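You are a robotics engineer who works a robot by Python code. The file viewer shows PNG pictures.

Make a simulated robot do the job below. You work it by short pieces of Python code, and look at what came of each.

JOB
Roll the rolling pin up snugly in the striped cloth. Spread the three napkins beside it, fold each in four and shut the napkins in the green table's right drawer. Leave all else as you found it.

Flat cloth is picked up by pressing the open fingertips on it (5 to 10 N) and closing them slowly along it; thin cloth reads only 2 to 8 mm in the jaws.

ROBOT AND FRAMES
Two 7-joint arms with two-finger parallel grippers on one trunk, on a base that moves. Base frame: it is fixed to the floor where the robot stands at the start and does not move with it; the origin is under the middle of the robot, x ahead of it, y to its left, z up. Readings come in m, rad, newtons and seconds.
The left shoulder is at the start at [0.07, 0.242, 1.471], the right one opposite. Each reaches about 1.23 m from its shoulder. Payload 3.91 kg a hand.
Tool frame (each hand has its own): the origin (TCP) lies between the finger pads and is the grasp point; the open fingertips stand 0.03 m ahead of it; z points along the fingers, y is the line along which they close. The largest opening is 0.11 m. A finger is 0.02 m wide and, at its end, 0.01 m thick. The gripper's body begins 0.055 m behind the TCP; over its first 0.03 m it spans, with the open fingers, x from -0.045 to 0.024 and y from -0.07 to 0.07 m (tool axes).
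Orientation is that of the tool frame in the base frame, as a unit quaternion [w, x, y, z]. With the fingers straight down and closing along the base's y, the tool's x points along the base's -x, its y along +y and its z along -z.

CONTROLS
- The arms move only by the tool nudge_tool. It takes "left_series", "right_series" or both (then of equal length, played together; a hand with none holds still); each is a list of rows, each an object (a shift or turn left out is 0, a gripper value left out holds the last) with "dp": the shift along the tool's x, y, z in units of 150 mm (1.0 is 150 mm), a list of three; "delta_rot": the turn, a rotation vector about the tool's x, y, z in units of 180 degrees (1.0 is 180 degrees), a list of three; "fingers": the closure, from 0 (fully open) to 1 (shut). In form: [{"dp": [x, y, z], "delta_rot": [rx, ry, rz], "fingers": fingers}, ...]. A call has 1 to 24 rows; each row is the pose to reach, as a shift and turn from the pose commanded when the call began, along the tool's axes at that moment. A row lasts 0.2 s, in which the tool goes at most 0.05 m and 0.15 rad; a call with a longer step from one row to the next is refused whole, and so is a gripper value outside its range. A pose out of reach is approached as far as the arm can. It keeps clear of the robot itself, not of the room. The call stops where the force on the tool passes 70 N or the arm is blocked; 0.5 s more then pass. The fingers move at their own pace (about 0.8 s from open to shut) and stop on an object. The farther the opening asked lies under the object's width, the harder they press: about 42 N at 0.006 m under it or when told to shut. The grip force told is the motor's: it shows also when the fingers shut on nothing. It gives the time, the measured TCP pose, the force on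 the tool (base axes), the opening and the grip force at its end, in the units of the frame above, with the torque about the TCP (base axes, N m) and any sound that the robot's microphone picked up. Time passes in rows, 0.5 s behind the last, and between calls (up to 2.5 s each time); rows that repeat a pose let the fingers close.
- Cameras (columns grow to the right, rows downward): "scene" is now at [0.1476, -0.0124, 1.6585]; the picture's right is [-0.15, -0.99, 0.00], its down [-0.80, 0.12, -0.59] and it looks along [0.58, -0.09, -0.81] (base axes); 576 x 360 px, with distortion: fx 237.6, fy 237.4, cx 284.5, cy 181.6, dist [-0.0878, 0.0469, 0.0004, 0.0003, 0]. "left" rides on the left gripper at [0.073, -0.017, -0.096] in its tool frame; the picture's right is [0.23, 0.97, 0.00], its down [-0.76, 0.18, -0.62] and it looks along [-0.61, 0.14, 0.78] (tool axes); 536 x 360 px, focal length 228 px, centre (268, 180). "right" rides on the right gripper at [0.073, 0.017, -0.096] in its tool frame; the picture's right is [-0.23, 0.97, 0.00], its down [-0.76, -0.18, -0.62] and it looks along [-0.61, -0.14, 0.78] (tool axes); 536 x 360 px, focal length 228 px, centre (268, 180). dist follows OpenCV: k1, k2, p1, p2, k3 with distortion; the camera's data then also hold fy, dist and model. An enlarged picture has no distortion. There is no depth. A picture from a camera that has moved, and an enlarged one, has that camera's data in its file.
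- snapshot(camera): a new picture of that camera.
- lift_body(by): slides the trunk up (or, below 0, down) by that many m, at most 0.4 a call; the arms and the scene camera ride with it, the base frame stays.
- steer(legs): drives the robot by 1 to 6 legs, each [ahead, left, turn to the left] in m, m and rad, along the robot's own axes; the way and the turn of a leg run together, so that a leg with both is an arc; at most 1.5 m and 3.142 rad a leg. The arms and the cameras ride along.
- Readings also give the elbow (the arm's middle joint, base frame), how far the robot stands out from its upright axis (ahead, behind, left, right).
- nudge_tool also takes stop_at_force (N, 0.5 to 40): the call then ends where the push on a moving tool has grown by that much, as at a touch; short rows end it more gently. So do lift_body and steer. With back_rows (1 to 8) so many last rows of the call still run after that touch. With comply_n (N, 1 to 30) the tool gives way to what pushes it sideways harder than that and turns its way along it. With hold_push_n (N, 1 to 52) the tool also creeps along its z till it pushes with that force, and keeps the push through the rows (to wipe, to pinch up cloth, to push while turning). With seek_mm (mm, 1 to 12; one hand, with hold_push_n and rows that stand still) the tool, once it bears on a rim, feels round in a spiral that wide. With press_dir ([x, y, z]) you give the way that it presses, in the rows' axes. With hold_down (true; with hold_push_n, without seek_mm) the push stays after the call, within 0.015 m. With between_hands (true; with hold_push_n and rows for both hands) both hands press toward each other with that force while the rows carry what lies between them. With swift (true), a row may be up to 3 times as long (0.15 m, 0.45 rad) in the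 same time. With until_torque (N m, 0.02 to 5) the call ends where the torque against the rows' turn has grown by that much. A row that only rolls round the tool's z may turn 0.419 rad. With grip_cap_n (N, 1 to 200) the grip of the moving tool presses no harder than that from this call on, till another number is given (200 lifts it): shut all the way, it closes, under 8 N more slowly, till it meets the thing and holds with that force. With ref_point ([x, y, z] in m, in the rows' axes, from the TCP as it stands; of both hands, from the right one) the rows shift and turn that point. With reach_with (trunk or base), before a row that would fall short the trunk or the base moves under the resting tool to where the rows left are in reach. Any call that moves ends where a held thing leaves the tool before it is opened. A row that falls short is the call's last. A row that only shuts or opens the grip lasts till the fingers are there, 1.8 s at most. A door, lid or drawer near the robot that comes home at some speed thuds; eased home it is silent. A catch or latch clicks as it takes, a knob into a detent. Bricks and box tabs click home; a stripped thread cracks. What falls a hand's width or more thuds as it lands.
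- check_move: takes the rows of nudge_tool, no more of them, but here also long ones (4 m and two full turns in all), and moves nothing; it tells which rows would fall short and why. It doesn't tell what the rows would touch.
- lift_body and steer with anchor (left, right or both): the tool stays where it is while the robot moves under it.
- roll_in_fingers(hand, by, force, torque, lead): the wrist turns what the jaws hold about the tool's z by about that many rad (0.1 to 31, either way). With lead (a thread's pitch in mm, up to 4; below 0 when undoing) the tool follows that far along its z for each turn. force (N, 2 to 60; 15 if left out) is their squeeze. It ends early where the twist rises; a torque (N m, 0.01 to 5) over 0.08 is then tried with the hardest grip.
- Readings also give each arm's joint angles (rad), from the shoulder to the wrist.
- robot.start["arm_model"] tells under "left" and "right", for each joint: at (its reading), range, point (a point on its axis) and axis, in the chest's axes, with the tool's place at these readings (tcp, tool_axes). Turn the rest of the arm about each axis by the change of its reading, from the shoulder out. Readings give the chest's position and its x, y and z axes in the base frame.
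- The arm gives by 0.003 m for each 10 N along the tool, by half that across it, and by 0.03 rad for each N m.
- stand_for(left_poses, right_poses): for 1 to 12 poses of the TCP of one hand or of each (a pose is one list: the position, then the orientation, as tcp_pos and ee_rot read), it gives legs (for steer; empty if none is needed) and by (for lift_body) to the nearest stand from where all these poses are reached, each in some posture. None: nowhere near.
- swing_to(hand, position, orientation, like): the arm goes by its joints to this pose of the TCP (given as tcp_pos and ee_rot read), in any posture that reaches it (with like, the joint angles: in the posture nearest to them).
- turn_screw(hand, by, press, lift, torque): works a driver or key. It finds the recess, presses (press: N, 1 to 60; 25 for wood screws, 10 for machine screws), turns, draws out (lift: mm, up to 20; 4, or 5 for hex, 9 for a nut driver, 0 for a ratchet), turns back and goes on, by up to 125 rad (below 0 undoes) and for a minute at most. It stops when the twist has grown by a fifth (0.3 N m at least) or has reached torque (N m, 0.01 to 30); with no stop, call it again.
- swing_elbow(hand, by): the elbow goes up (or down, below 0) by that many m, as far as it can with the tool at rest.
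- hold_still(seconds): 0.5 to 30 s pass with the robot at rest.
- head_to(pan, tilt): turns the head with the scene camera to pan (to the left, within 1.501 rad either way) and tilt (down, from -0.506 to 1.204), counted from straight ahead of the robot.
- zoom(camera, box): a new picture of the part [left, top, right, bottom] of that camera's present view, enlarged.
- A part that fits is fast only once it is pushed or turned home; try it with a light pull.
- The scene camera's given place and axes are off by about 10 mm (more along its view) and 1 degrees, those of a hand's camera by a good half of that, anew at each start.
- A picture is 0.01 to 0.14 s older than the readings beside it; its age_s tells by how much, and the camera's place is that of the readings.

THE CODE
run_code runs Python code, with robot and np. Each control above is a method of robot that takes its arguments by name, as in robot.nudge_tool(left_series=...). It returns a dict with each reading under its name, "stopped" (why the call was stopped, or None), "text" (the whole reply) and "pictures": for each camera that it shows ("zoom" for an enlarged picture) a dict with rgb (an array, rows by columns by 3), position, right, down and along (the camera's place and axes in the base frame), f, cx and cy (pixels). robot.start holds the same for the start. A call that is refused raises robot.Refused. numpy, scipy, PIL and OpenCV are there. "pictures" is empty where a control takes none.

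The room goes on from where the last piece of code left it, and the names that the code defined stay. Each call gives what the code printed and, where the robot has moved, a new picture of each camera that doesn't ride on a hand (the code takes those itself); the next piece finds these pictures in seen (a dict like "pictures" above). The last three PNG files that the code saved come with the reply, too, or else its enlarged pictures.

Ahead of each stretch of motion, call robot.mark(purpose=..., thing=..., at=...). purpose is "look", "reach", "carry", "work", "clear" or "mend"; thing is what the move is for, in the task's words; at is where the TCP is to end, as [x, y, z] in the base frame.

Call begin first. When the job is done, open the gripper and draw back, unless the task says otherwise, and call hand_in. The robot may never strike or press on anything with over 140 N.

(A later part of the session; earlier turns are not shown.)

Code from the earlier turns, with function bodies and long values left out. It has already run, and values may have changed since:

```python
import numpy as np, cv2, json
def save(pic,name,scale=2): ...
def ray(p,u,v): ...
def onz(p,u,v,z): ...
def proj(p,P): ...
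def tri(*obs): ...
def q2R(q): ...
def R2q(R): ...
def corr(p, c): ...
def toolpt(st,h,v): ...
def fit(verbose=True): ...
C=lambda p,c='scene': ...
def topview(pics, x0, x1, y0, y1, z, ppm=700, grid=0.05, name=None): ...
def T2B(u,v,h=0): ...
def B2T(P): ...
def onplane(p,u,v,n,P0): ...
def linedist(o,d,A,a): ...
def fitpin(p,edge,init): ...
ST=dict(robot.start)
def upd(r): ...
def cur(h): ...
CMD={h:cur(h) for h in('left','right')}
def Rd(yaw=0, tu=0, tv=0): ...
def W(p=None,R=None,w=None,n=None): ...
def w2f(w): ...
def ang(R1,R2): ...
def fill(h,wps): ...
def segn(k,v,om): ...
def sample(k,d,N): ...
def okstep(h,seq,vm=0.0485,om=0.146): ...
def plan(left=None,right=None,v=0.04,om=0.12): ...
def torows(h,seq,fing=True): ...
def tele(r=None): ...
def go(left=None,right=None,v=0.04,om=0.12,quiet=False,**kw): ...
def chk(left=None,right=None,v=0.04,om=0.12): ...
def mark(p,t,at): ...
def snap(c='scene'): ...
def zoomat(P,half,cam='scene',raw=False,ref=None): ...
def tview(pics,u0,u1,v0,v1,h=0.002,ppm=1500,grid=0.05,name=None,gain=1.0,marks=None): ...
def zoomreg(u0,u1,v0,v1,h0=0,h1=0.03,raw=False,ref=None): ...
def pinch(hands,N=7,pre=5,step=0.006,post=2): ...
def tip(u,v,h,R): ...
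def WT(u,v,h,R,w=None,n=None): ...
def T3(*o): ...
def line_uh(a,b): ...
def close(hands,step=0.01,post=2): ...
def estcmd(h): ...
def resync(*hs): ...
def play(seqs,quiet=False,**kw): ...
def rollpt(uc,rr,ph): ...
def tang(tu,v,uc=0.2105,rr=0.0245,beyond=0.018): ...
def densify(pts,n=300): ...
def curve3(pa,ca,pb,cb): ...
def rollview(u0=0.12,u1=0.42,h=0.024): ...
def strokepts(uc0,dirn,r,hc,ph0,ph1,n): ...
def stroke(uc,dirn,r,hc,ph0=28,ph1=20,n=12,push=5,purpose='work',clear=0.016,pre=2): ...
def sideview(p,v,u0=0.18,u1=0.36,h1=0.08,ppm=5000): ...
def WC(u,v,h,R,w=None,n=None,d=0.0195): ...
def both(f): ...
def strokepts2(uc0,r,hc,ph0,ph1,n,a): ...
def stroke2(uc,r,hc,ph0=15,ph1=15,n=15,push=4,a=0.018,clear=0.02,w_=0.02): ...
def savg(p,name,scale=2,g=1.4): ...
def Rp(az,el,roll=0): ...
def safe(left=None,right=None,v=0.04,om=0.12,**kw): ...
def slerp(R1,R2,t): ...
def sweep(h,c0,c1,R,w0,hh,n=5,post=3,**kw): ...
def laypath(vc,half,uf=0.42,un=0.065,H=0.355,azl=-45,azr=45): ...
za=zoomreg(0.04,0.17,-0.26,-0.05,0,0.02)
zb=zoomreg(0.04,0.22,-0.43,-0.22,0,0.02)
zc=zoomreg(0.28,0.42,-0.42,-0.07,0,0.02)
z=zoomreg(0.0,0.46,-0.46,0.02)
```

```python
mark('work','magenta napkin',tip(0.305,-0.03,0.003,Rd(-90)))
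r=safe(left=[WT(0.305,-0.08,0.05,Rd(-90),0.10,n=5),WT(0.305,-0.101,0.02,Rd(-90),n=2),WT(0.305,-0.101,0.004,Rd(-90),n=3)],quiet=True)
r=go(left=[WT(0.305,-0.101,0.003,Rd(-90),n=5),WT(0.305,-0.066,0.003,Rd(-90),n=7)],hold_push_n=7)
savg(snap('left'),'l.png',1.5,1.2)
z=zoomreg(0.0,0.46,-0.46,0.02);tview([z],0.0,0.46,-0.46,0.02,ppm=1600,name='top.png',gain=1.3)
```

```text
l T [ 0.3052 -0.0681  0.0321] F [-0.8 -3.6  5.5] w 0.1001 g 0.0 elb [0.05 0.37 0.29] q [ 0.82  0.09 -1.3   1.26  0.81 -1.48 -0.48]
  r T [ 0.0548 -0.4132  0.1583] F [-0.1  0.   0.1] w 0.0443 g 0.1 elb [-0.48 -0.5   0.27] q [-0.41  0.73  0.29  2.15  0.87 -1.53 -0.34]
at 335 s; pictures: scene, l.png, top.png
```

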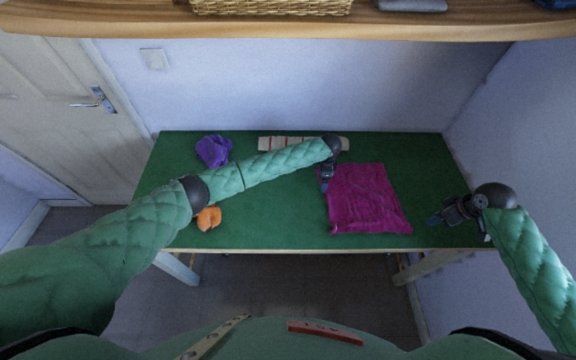

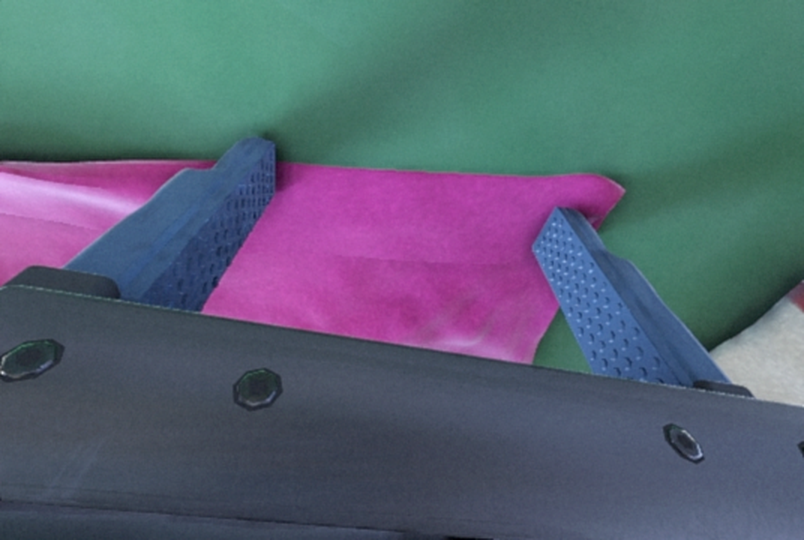

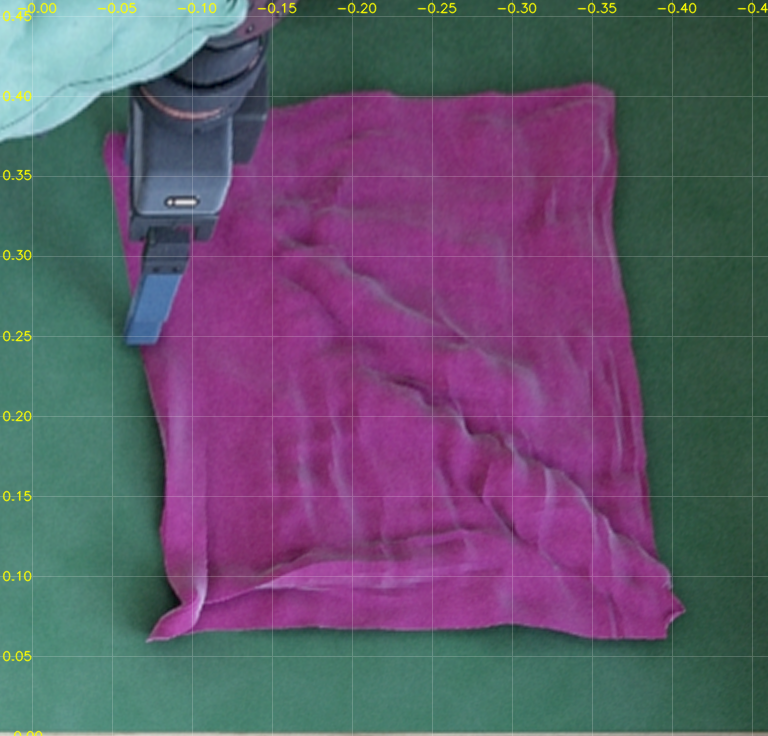

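```python
mark('reach','magenta napkin',tip(0.385,-0.345,0.02,Rd(20)))
r=safe(left=[WT(0.305,-0.062,0.03,Rd(-90),0.09,n=3),WT(0.33,-0.04,0.06,Rp(-80,75),0.03,n=6),WT(0.35,-0.035,0.06,Rp(-75,70),0.0,n=4)],
       right=[WT(0.14,-0.40,0.13,Rp(30,75),0.035,n=3),WT(0.33,-0.36,0.08,Rp(25,80),0.01,n=6),WT(0.38,-0.342,0.025,Rp(25,85),0.0,n=4)])
z=zoomreg(0.0,0.46,-0.46,0.02);tview([z],0.0,0.46,-0.46,0.02,ppm=1600,name='top.png',gain=1.3)
Lc=C(snap('left'),'left');tview([Lc],0.26,0.42,-0.18,-0.02,ppm=4000,grid=0.02,name='a.png',gain=1.3)
```

```text
l T [ 0.347  -0.0247  0.0867] F [-0.6  0.1  0.9] w 0.0 g 30.2 elb [0.02 0.44 0.27] q [ 0.74  0.22 -1.1   1.43  0.85 -1.31 -0.34]
  r T [ 0.3779 -0.3437  0.054 ] F [ 0.  -0.5  0.2] w 0.0 g 32.9 elb [-0.14 -0.4   0.23] q [ 0.39  0.54 -0.28  1.4   0.62 -1.58 -0.29]
at 338 s; pictures: scene, top.png, a.png
```

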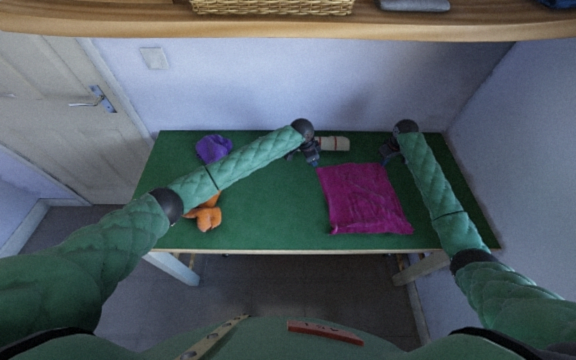

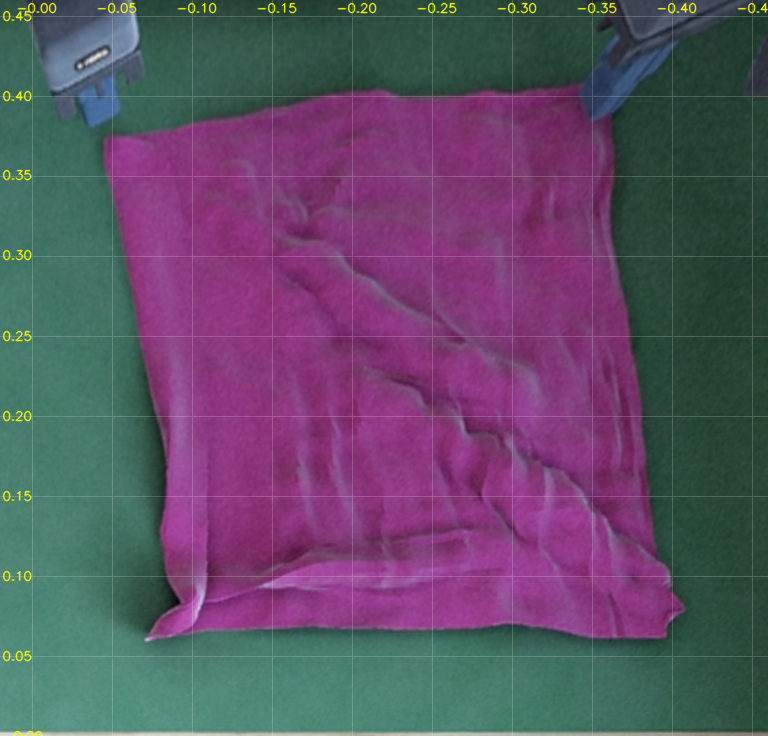

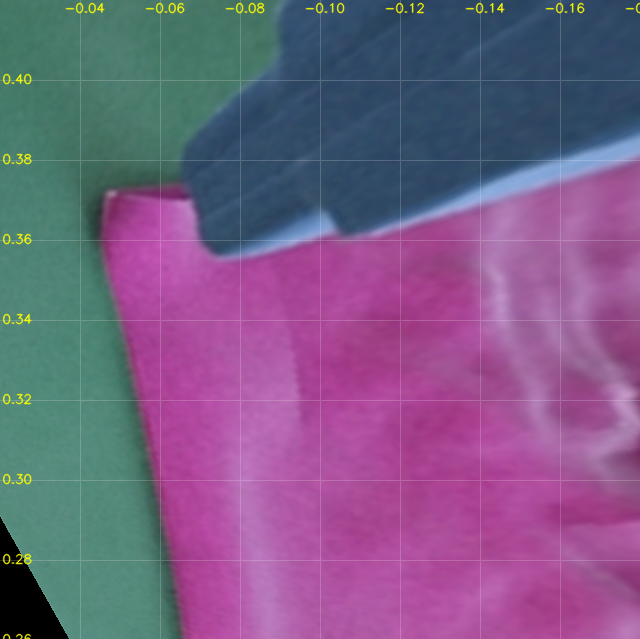

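```python
mark('work','magenta napkin',tip(0.348,-0.015,0.003,Rd(-75)))
r=safe(left=[WT(0.346,-0.074,0.025,Rd(-80),n=4),WT(0.346,-0.079,0.004,Rd(-80),n=3)],right=[WT(0.381,-0.341,0.015,Rd(20),n=4),WT(0.382,-0.34,0.004,Rd(20),n=3)],quiet=True)
r=go(left=[WT(0.346,-0.079,0.003,Rd(-80),n=5),WT(0.352,-0.025,0.003,Rd(-80),n=10)],right=[WT(0.382,-0.34,0.003,Rd(20),n=5),WT(0.382,-0.355,0.003,Rd(20),n=10)],hold_push_n=5)
r=go(left=[WT(0.353,-0.012,0.02,Rd(-80),n=3),WT(0.33,0.04,0.08,Rp(-75,78),n=4)],right=[WT(0.382,-0.356,0.02,Rd(20),n=3),WT(0.37,-0.39,0.07,Rp(25,80),n=4)],quiet=True)
z=zoomreg(0.0,0.46,-0.46,0.02);tview([z],0.0,0.46,-0.46,0.02,ppm=1800,name='top.png',gain=1.3)
```

```text
l T [ 0.3528 -0.0248  0.0321] F [ 0.3 -2.6  5.2] w 0.0 g 29.6 elb [0.05 0.38 0.29] q [ 0.82  0.11 -1.23  1.21  0.79 -1.49 -0.39]
  r T [ 0.3825 -0.3535  0.0318] F [-1.2  3.4  4.4] w 0.0 g 32.7 elb [-0.13 -0.39  0.23] q [ 0.43  0.52 -0.3   1.31  0.59 -1.62 -0.24]
at 346 s; pictures: scene, top.png
```

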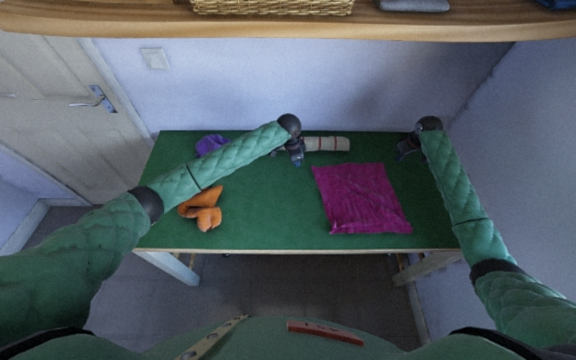

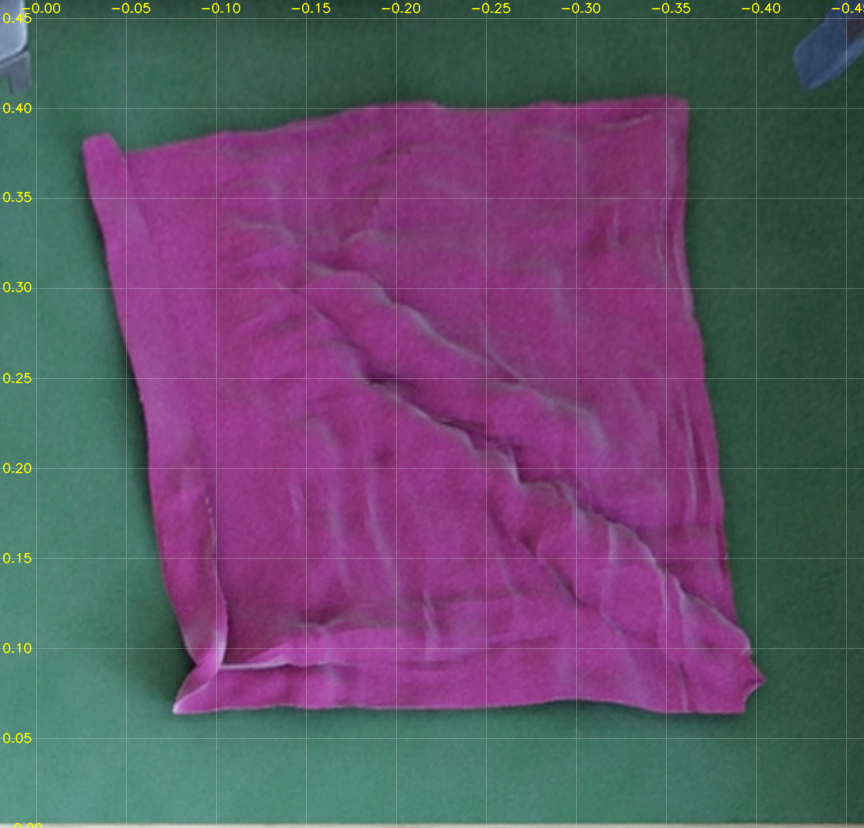

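```python
za=zoomreg(0.22,0.40,-0.14,0.0,0,0.02);savg(za,'a.png',1.5,1.4)
zb=zoomreg(0.04,0.22,-0.17,-0.03,0,0.02);savg(zb,'b.png',1.5,1.4)
savg(snap('left'),'l.png',1.6,1.2)
```

```text
at 346 s; pictures: a.png, b.png, l.png
```

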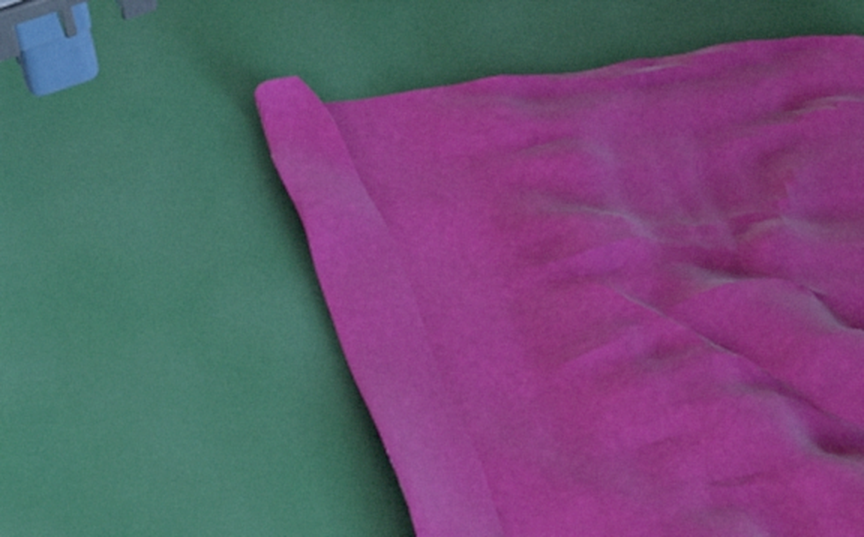

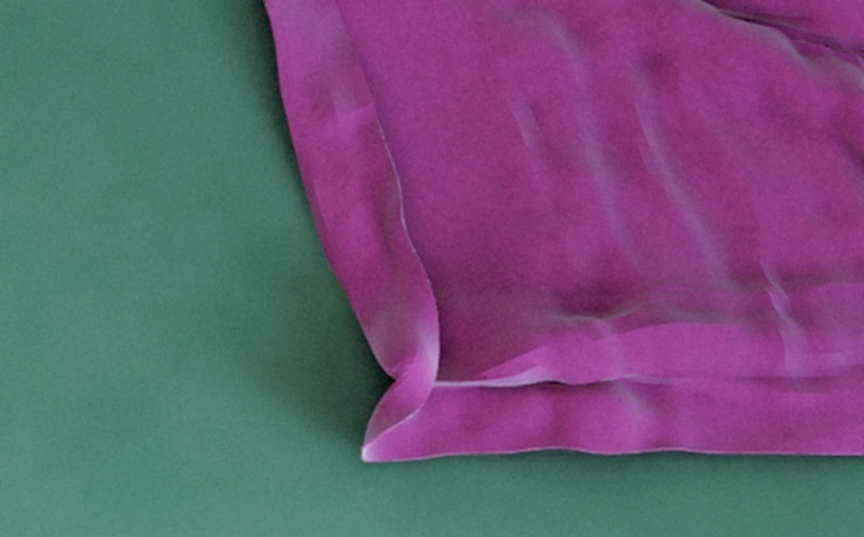

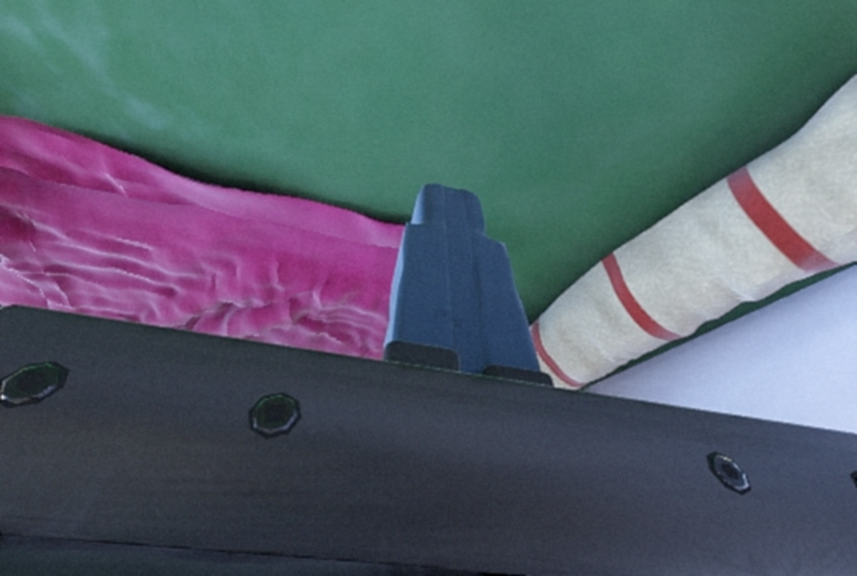

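```python
mark('work','magenta napkin',tip(0.39,-0.025,0.004,Rd(-80)))
Rq=Rd(-80)
r=safe(left=[WT(0.17,-0.11,0.05,Rq,n=6),WT(0.135,-0.128,0.02,Rq,n=2),WT(0.135,-0.125,0.0038,Rq,n=3),WT(0.137,-0.07,0.0035,Rq,n=6)])
z=zoomreg(0.0,0.46,-0.46,0.02);tview([z],0.0,0.46,-0.46,0.02,ppm=1500,name='top.png',gain=1.3)
savg(snap('left'),'l.png',1.6,1.2)
```

```text
l T [ 0.1356 -0.0696  0.0343] F [-0.2  0.4  0.6] w 0.0 g 30.4 elb [-0.02  0.41  0.23] q [ 0.65  0.17 -1.33  1.63  0.67 -1.63 -0.08]
  r T [ 0.3645 -0.3924  0.0988] F [-0.  -0.1  0.1] w 0.0 g 32.8 elb [-0.17 -0.43  0.24] q [ 0.35  0.61 -0.19  1.49  0.7  -1.56 -0.32]
at 350 s; pictures: scene, top.png, l.png
```

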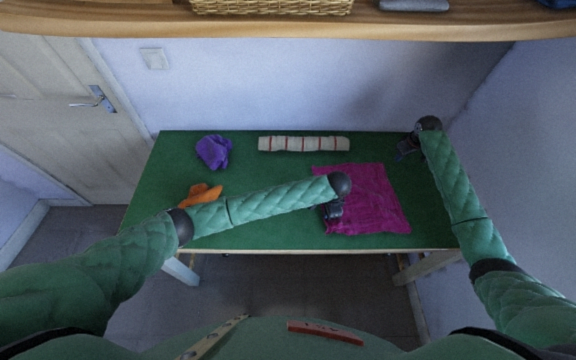

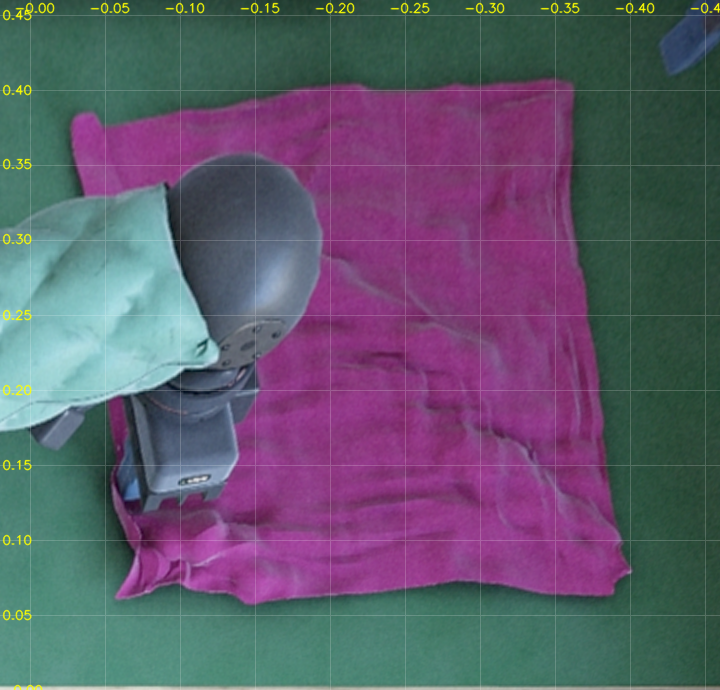

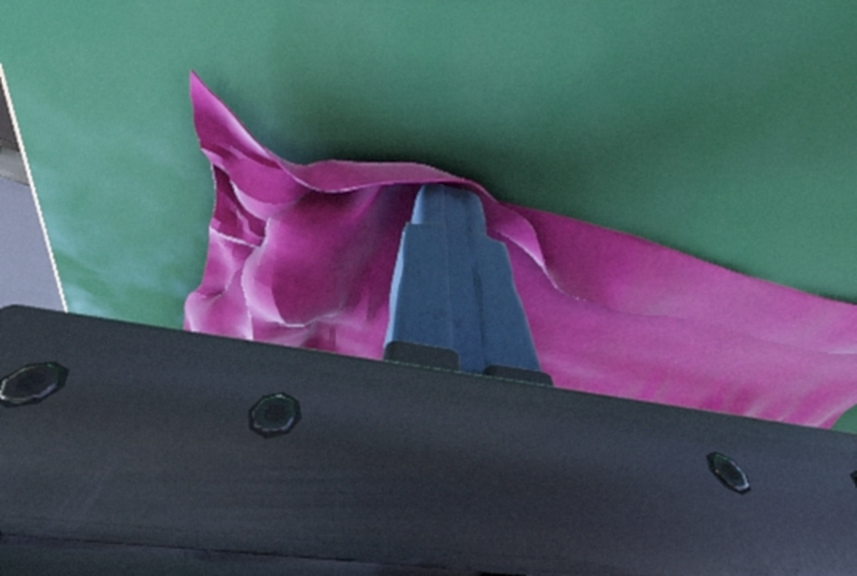

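```python
r=safe(left=[WT(0.145,-0.05,0.003,Rq,n=3),WT(0.25,-0.052,0.003,Rq,n=7),WT(0.365,-0.024,0.003,Rq,n=7),WT(0.375,0.0,0.005,Rq,n=2),WT(0.35,0.05,0.07,Rp(-75,78),n=4)])
z=zoomreg(0.0,0.46,-0.46,0.04);tview([z],0.0,0.46,-0.46,0.04,ppm=1800,name='top.png',gain=1.3)
```

```text
l T [0.3486 0.056  0.0989] F [-0.3  0.5  0.4] w 0.0 g 30.0 elb [0.02 0.49 0.29] q [ 0.77  0.32 -1.1   1.49  0.88 -1.43 -0.35]
  r T [ 0.3642 -0.3926  0.0991] F [ 0.4 -0.2 -0.1] w 0.0 g 31.9 elb [-0.17 -0.43  0.24] q [ 0.34  0.61 -0.19  1.49  0.7  -1.56 -0.32]
at 355 s; pictures: scene, top.png
```

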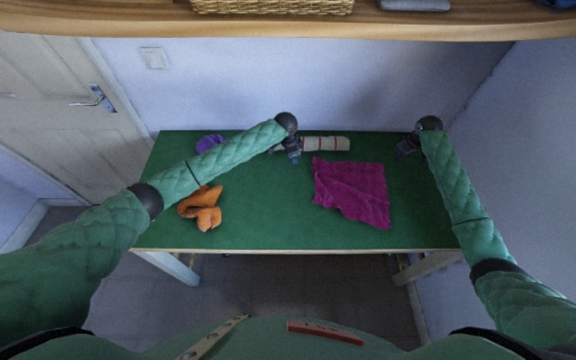

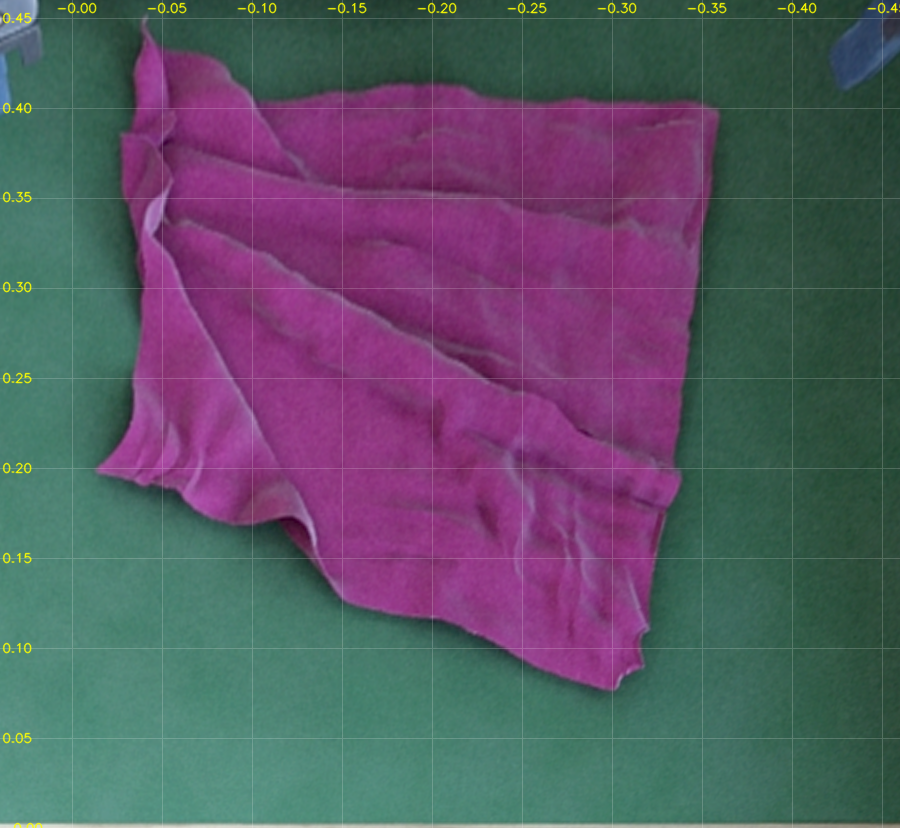

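```python
za=zoomreg(0.15,0.27,-0.12,0.02,0,0.02);savg(za,'a.png',1.4,1.4)
zb=zoomreg(0.05,0.17,-0.36,-0.22,0,0.02);savg(zb,'b.png',1.4,1.5)
```

```text
at 355 s; pictures: a.png, b.png
```

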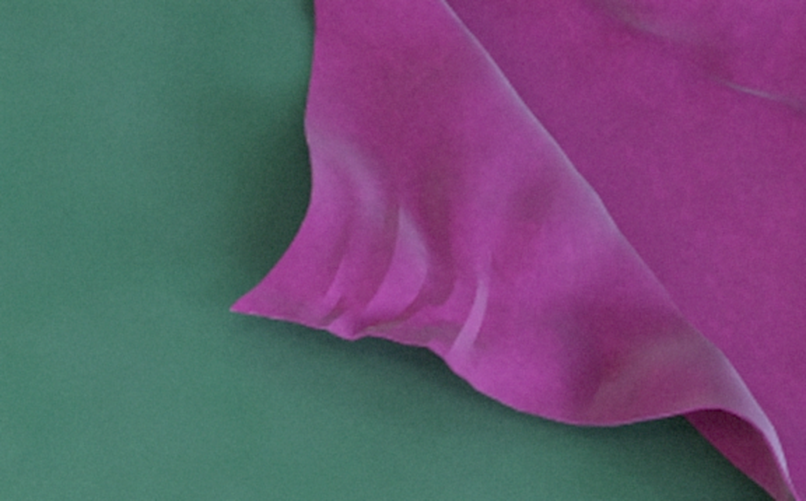

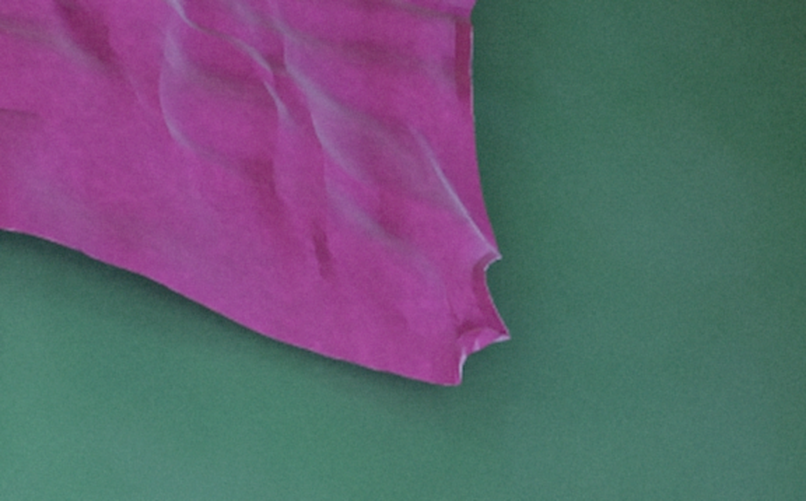

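```python
def approach(pl=None,pr=None,w=0.044,via=0.07):
    ws={}
    for h,p in(('left',pl),('right',pr)):
        if p is None: continue
        u,v,az=p;t0=B2T(CMD[h][0]+0.03*CMD[h][1][:,2]);R=Rd(az)
        hm=max(via,min(t0[2],0.12))
        ws[h]=[WT(u+0.18*(t0[0]-u),v+0.18*(t0[1]-v),hm*0.8,slerp(CMD[h][1],R,0.85),w),WT(u,v,0.025,R,n=2.5),WT(u,v,0.005,R,n=2.5)]
    return safe(**ws,quiet=True)
mark('mend','magenta napkin',tip(0.205,-0.037,0.003,Rd(-65)))
r=approach((0.204,-0.036,-65),(0.100,-0.298,30))
savg(snap('left'),'l.png',1.2,1.2);savg(snap('right'),'r.png',1.2,1.2)
r=pinch(['left','right'],N=6.5,pre=4,step=0.008,post=2)
```

```text
l T [ 0.2042 -0.0365  0.0317] F [-0.3 -1.1  6.2] w 0.0022 g 42.1 elb [-0.01  0.42  0.24] q [ 0.67  0.19 -1.25  1.54  0.69 -1.6   0.05]
  r T [ 0.1004 -0.297   0.0319] F [-0.7  2.   7. ] w 0.0022 g 41.1 elb [-0.38 -0.46  0.23] q [-0.13  0.68 -0.2   1.96  0.62 -1.63 -0.12]
at 362 s; pictures: scene, l.png, r.png
```

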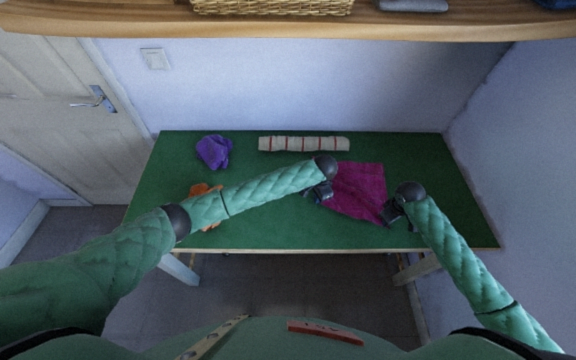

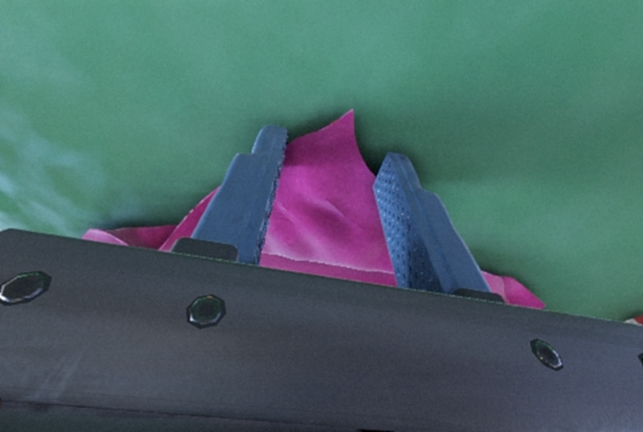

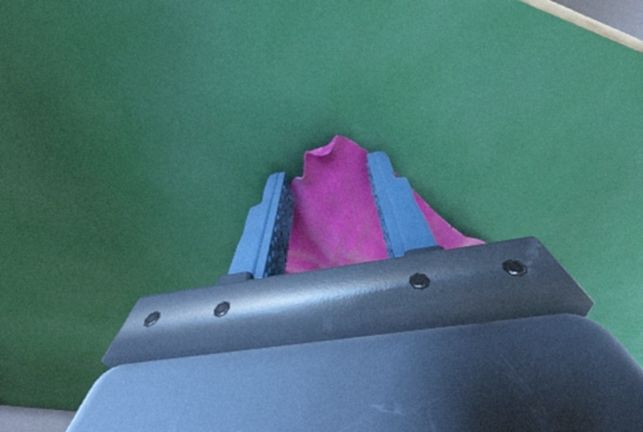

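```python
print(tele())
p=snap('scene'); save(p,'s.png',2)
```

```text
  l T [ 0.2042 -0.0365  0.0317] F [-0.3 -1.1  6.2] w 0.0022 g 42.1 elb [-0.01  0.42  0.24] q [ 0.67  0.19 -1.25  1.54  0.69 -1.6   0.05]
  r T [ 0.1004 -0.297   0.0319] F [-0.7  2.   7. ] w 0.0022 g 41.1 elb [-0.38 -0.46  0.23] q [-0.13  0.68 -0.2   1.96  0.62 -1.63 -0.12]
None
at 362 s; pictures: s.png
```

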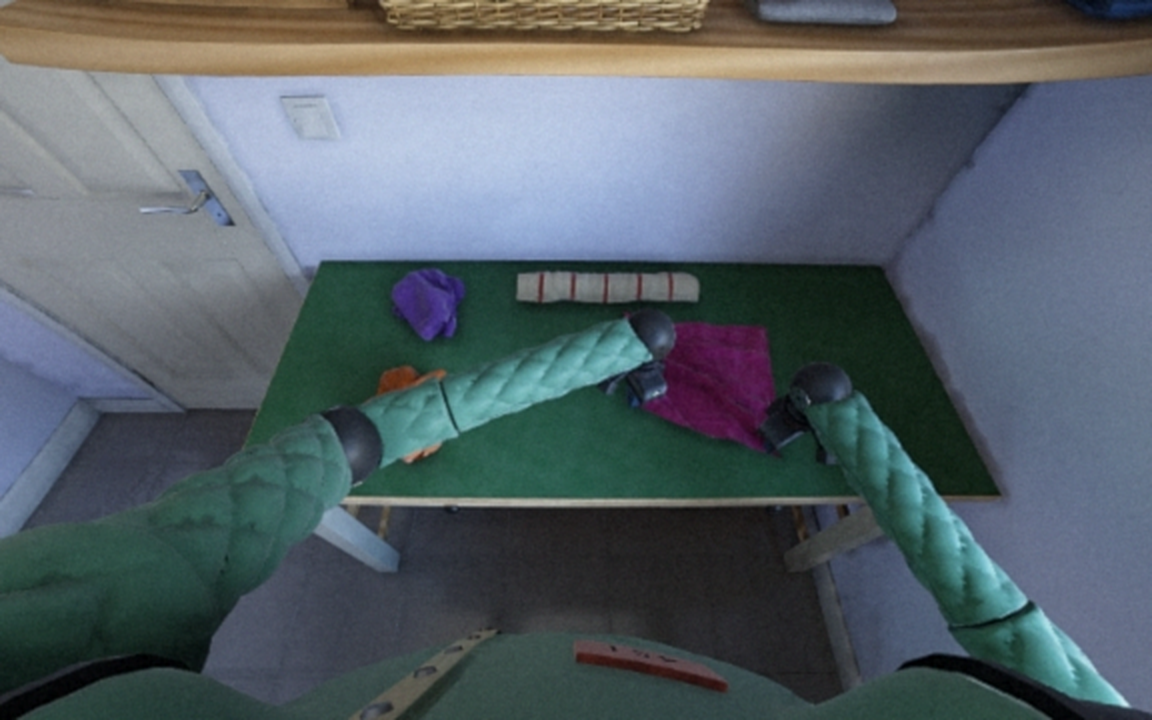

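```python
pl=snap('left');pr=snap('right')
im=np.hstack([pl['rgb'],pr['rgb']]);savg({'rgb':im},'h.png',1.5,1.3)
z=zoomreg(0.03,0.5,-0.42,0.1);tview([z],0.03,0.5,-0.42,0.1,name='t.png',ppm=1600,gain=1.3)
```

```text
at 362 s; pictures: h.png, t.png
```

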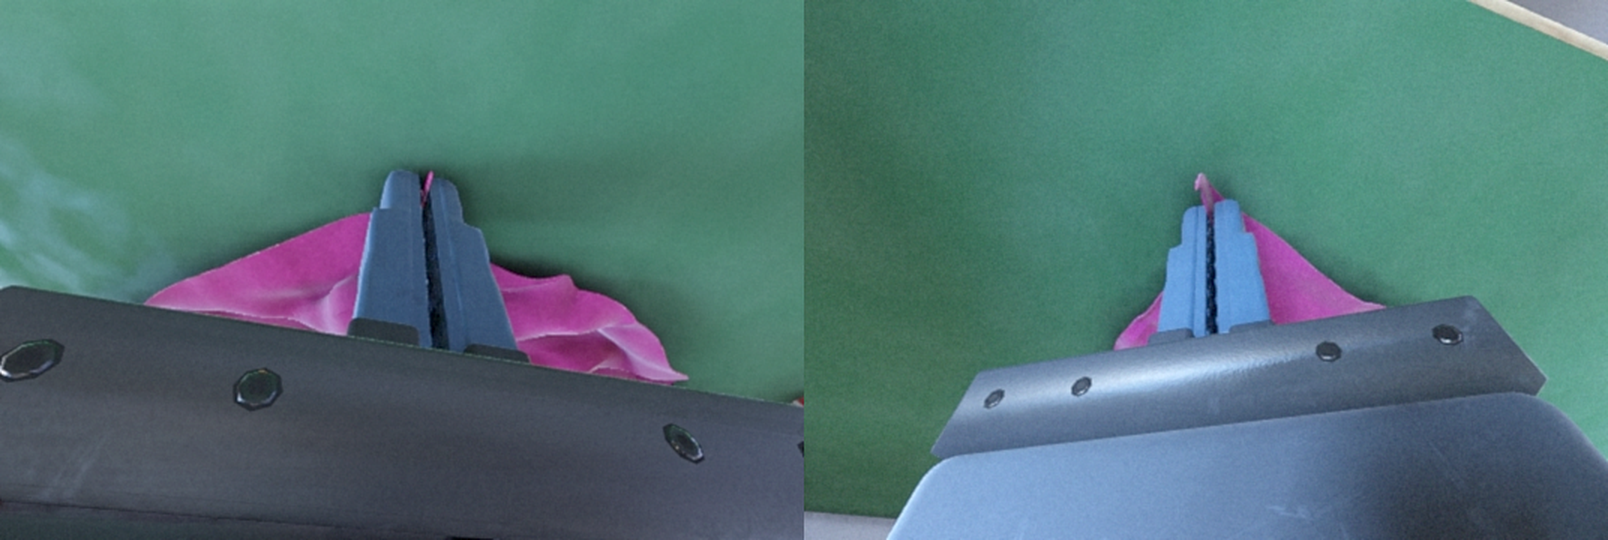

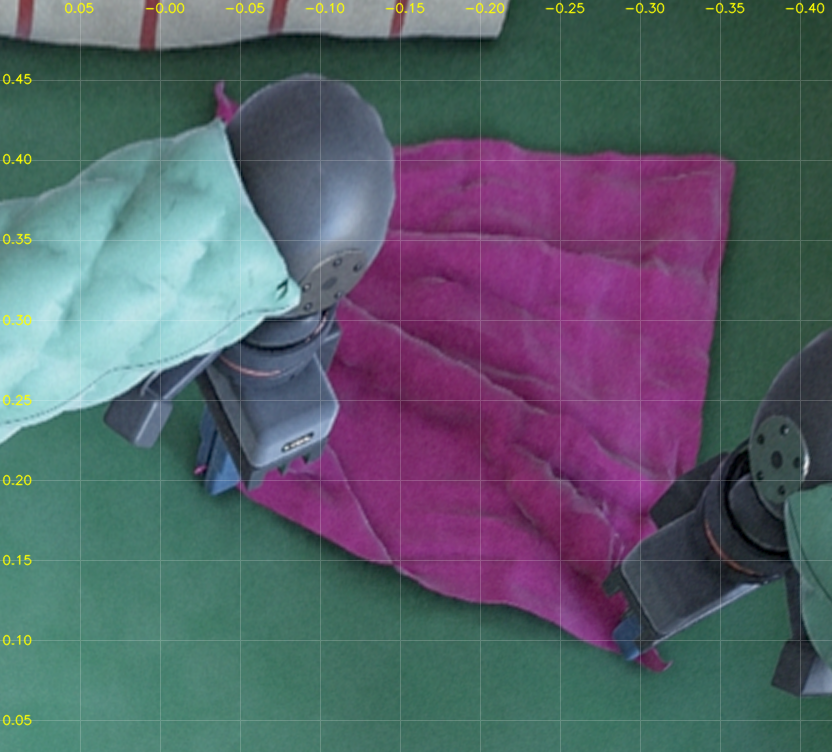

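```python
resync()
wl=[WT(0.204,-0.04,0.05,Rp(-62,85),n=3),WT(0.23,-0.065,0.2,Rp(-52,68),n=5),WT(0.27,-0.085,0.385,Rp(-45,48),n=6)]
wr=[WT(0.105,-0.298,0.05,Rp(32,85),n=3),WT(0.18,-0.338,0.2,Rp(40,68),n=5),WT(0.27,-0.368,0.385,Rp(45,48),n=6)]
mark('carry','magenta napkin',wl[-1]['p'])
r=safe(left=wl,right=wr)
z=zoomreg(0.15,0.4,-0.45,0.0,0,0.42);savg(z,'z.png',1,1.3)
```

```text
l T [ 0.2578 -0.0716  0.4064] F [-1.2  0.4  0.8] w 0.0022 g 42.2 elb [0.03 0.42 0.28] q [ 0.76  0.18 -0.92  2.02  0.53 -1.54  0.44]
  r T [ 0.2549 -0.381   0.4077] F [ 0.2  0.1 -0.2] w 0.0022 g 41.0 elb [-0.27 -0.52  0.29] q [ 0.15  0.8   0.22  2.02  1.3  -1.53 -0.48]
at 366 s; pictures: scene, z.png
```

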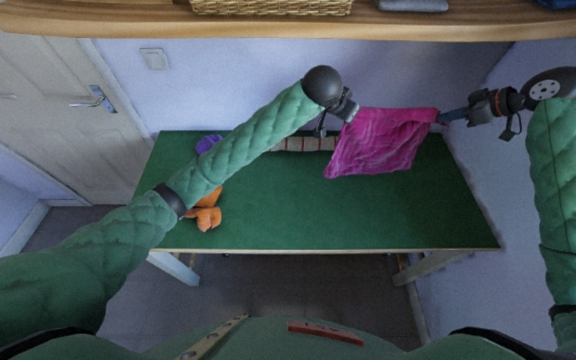

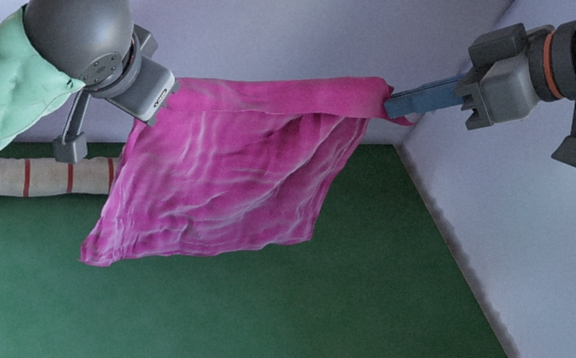

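```python
wl=[WT(0.28,-0.062,0.385,Rp(-45,48),n=4)];wr=[WT(0.28,-0.385,0.385,Rp(45,48),n=4)]
mark('work','magenta napkin',wl[-1]['p'])
r=safe(left=wl,right=wr,stop_at_force=2.5)
print(B2T(toolpt(ST,'left',[0,0,.03])),B2T(toolpt(ST,'right',[0,0,.03])))
z=zoomreg(0.15,0.4,-0.45,0.0,0,0.42);savg(z,'z.png',2,1.3)
pl=snap('left');pr=snap('right')
im=np.hstack([pl['rgb'],pr['rgb']]);savg({'rgb':im},'h.png',1.5,1.3)
```

```text
l T [ 0.2596 -0.0635  0.4078] F [-0.8 -1.5  0.6] w 0.0022 g 42.3 elb [0.03 0.43 0.28] q [ 0.76  0.19 -0.92  2.02  0.54 -1.54  0.43]
  r T [ 0.2579 -0.3854  0.4083] F [ 0.4  2.2 -0.2] w 0.0022 g 41.2 elb [-0.26 -0.52  0.29] q [ 0.16  0.8   0.22  2.    1.3  -1.53 -0.48]
  STOPPED: stopped in row 3 (left hand): the force on the tool changed by as much as was asked; the commanded pose now lies on the row's line, as far along as the tool got
[ 0.2738 -0.0777  0.3855] [ 0.272  -0.3712  0.3859]
at 368 s; pictures: scene, z.png, h.png
```

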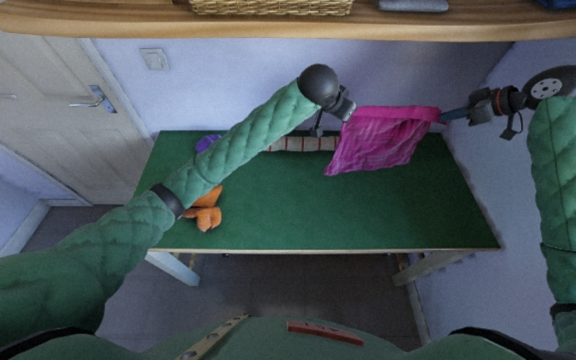

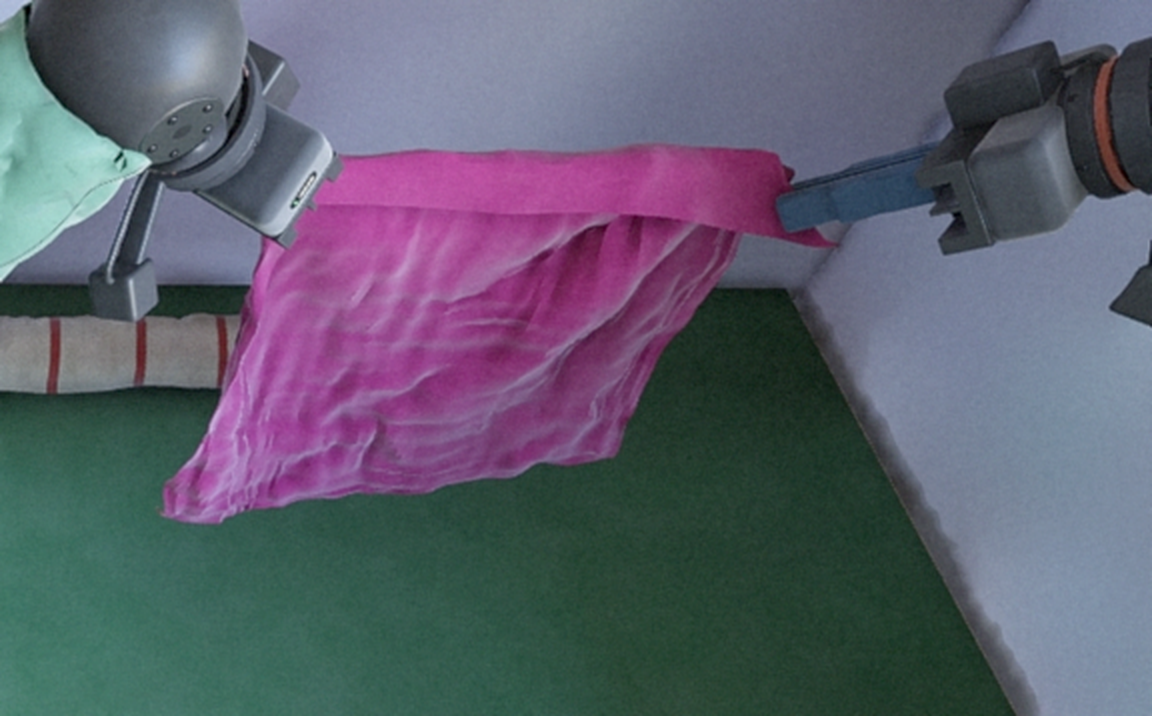

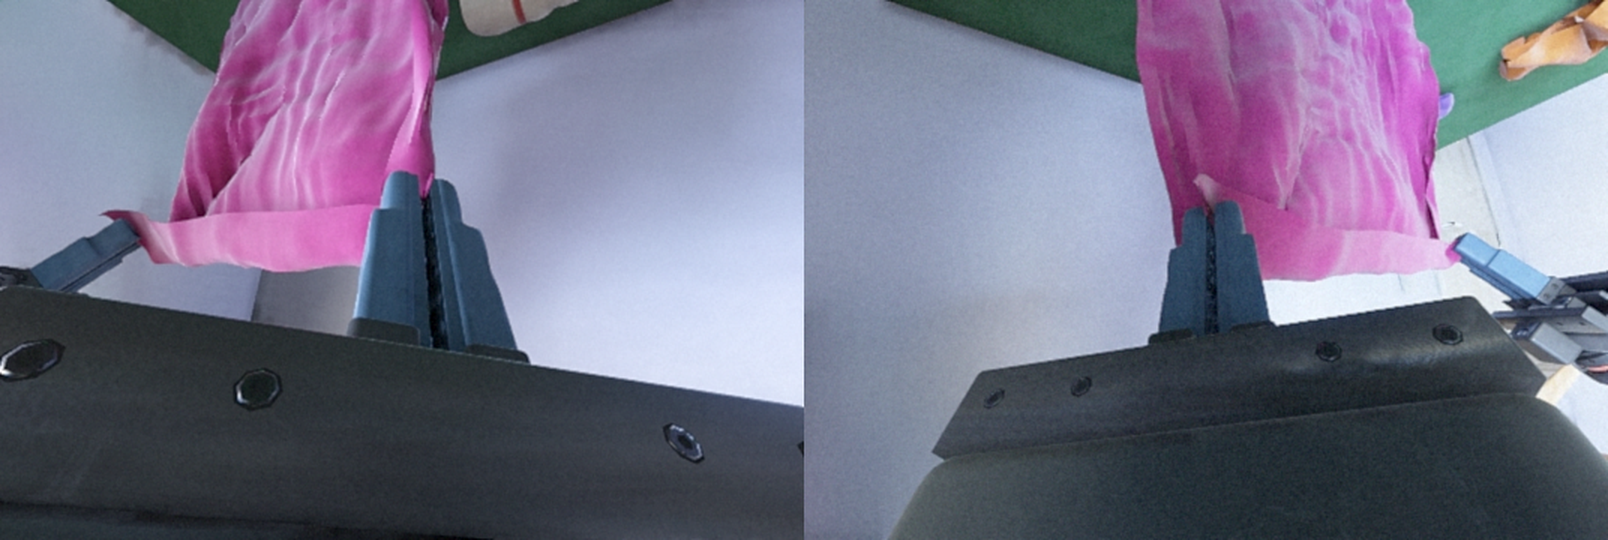

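```python
z1=robot.zoom(camera='right',box=[330,0,490,200])['pictures']['zoom'];savg(z1,'a.png',2,1.1)
z2=robot.zoom(camera='left',box=[200,0,360,160])['pictures']['zoom'];savg(z2,'b.png',2,1.1)
z3=robot.zoom(camera='scene',box=[310,95,400,185])['pictures']['zoom'];savg(z3,'c.png',2,1.3)
```

```text
at 368 s; pictures: a.png, b.png, c.png
```

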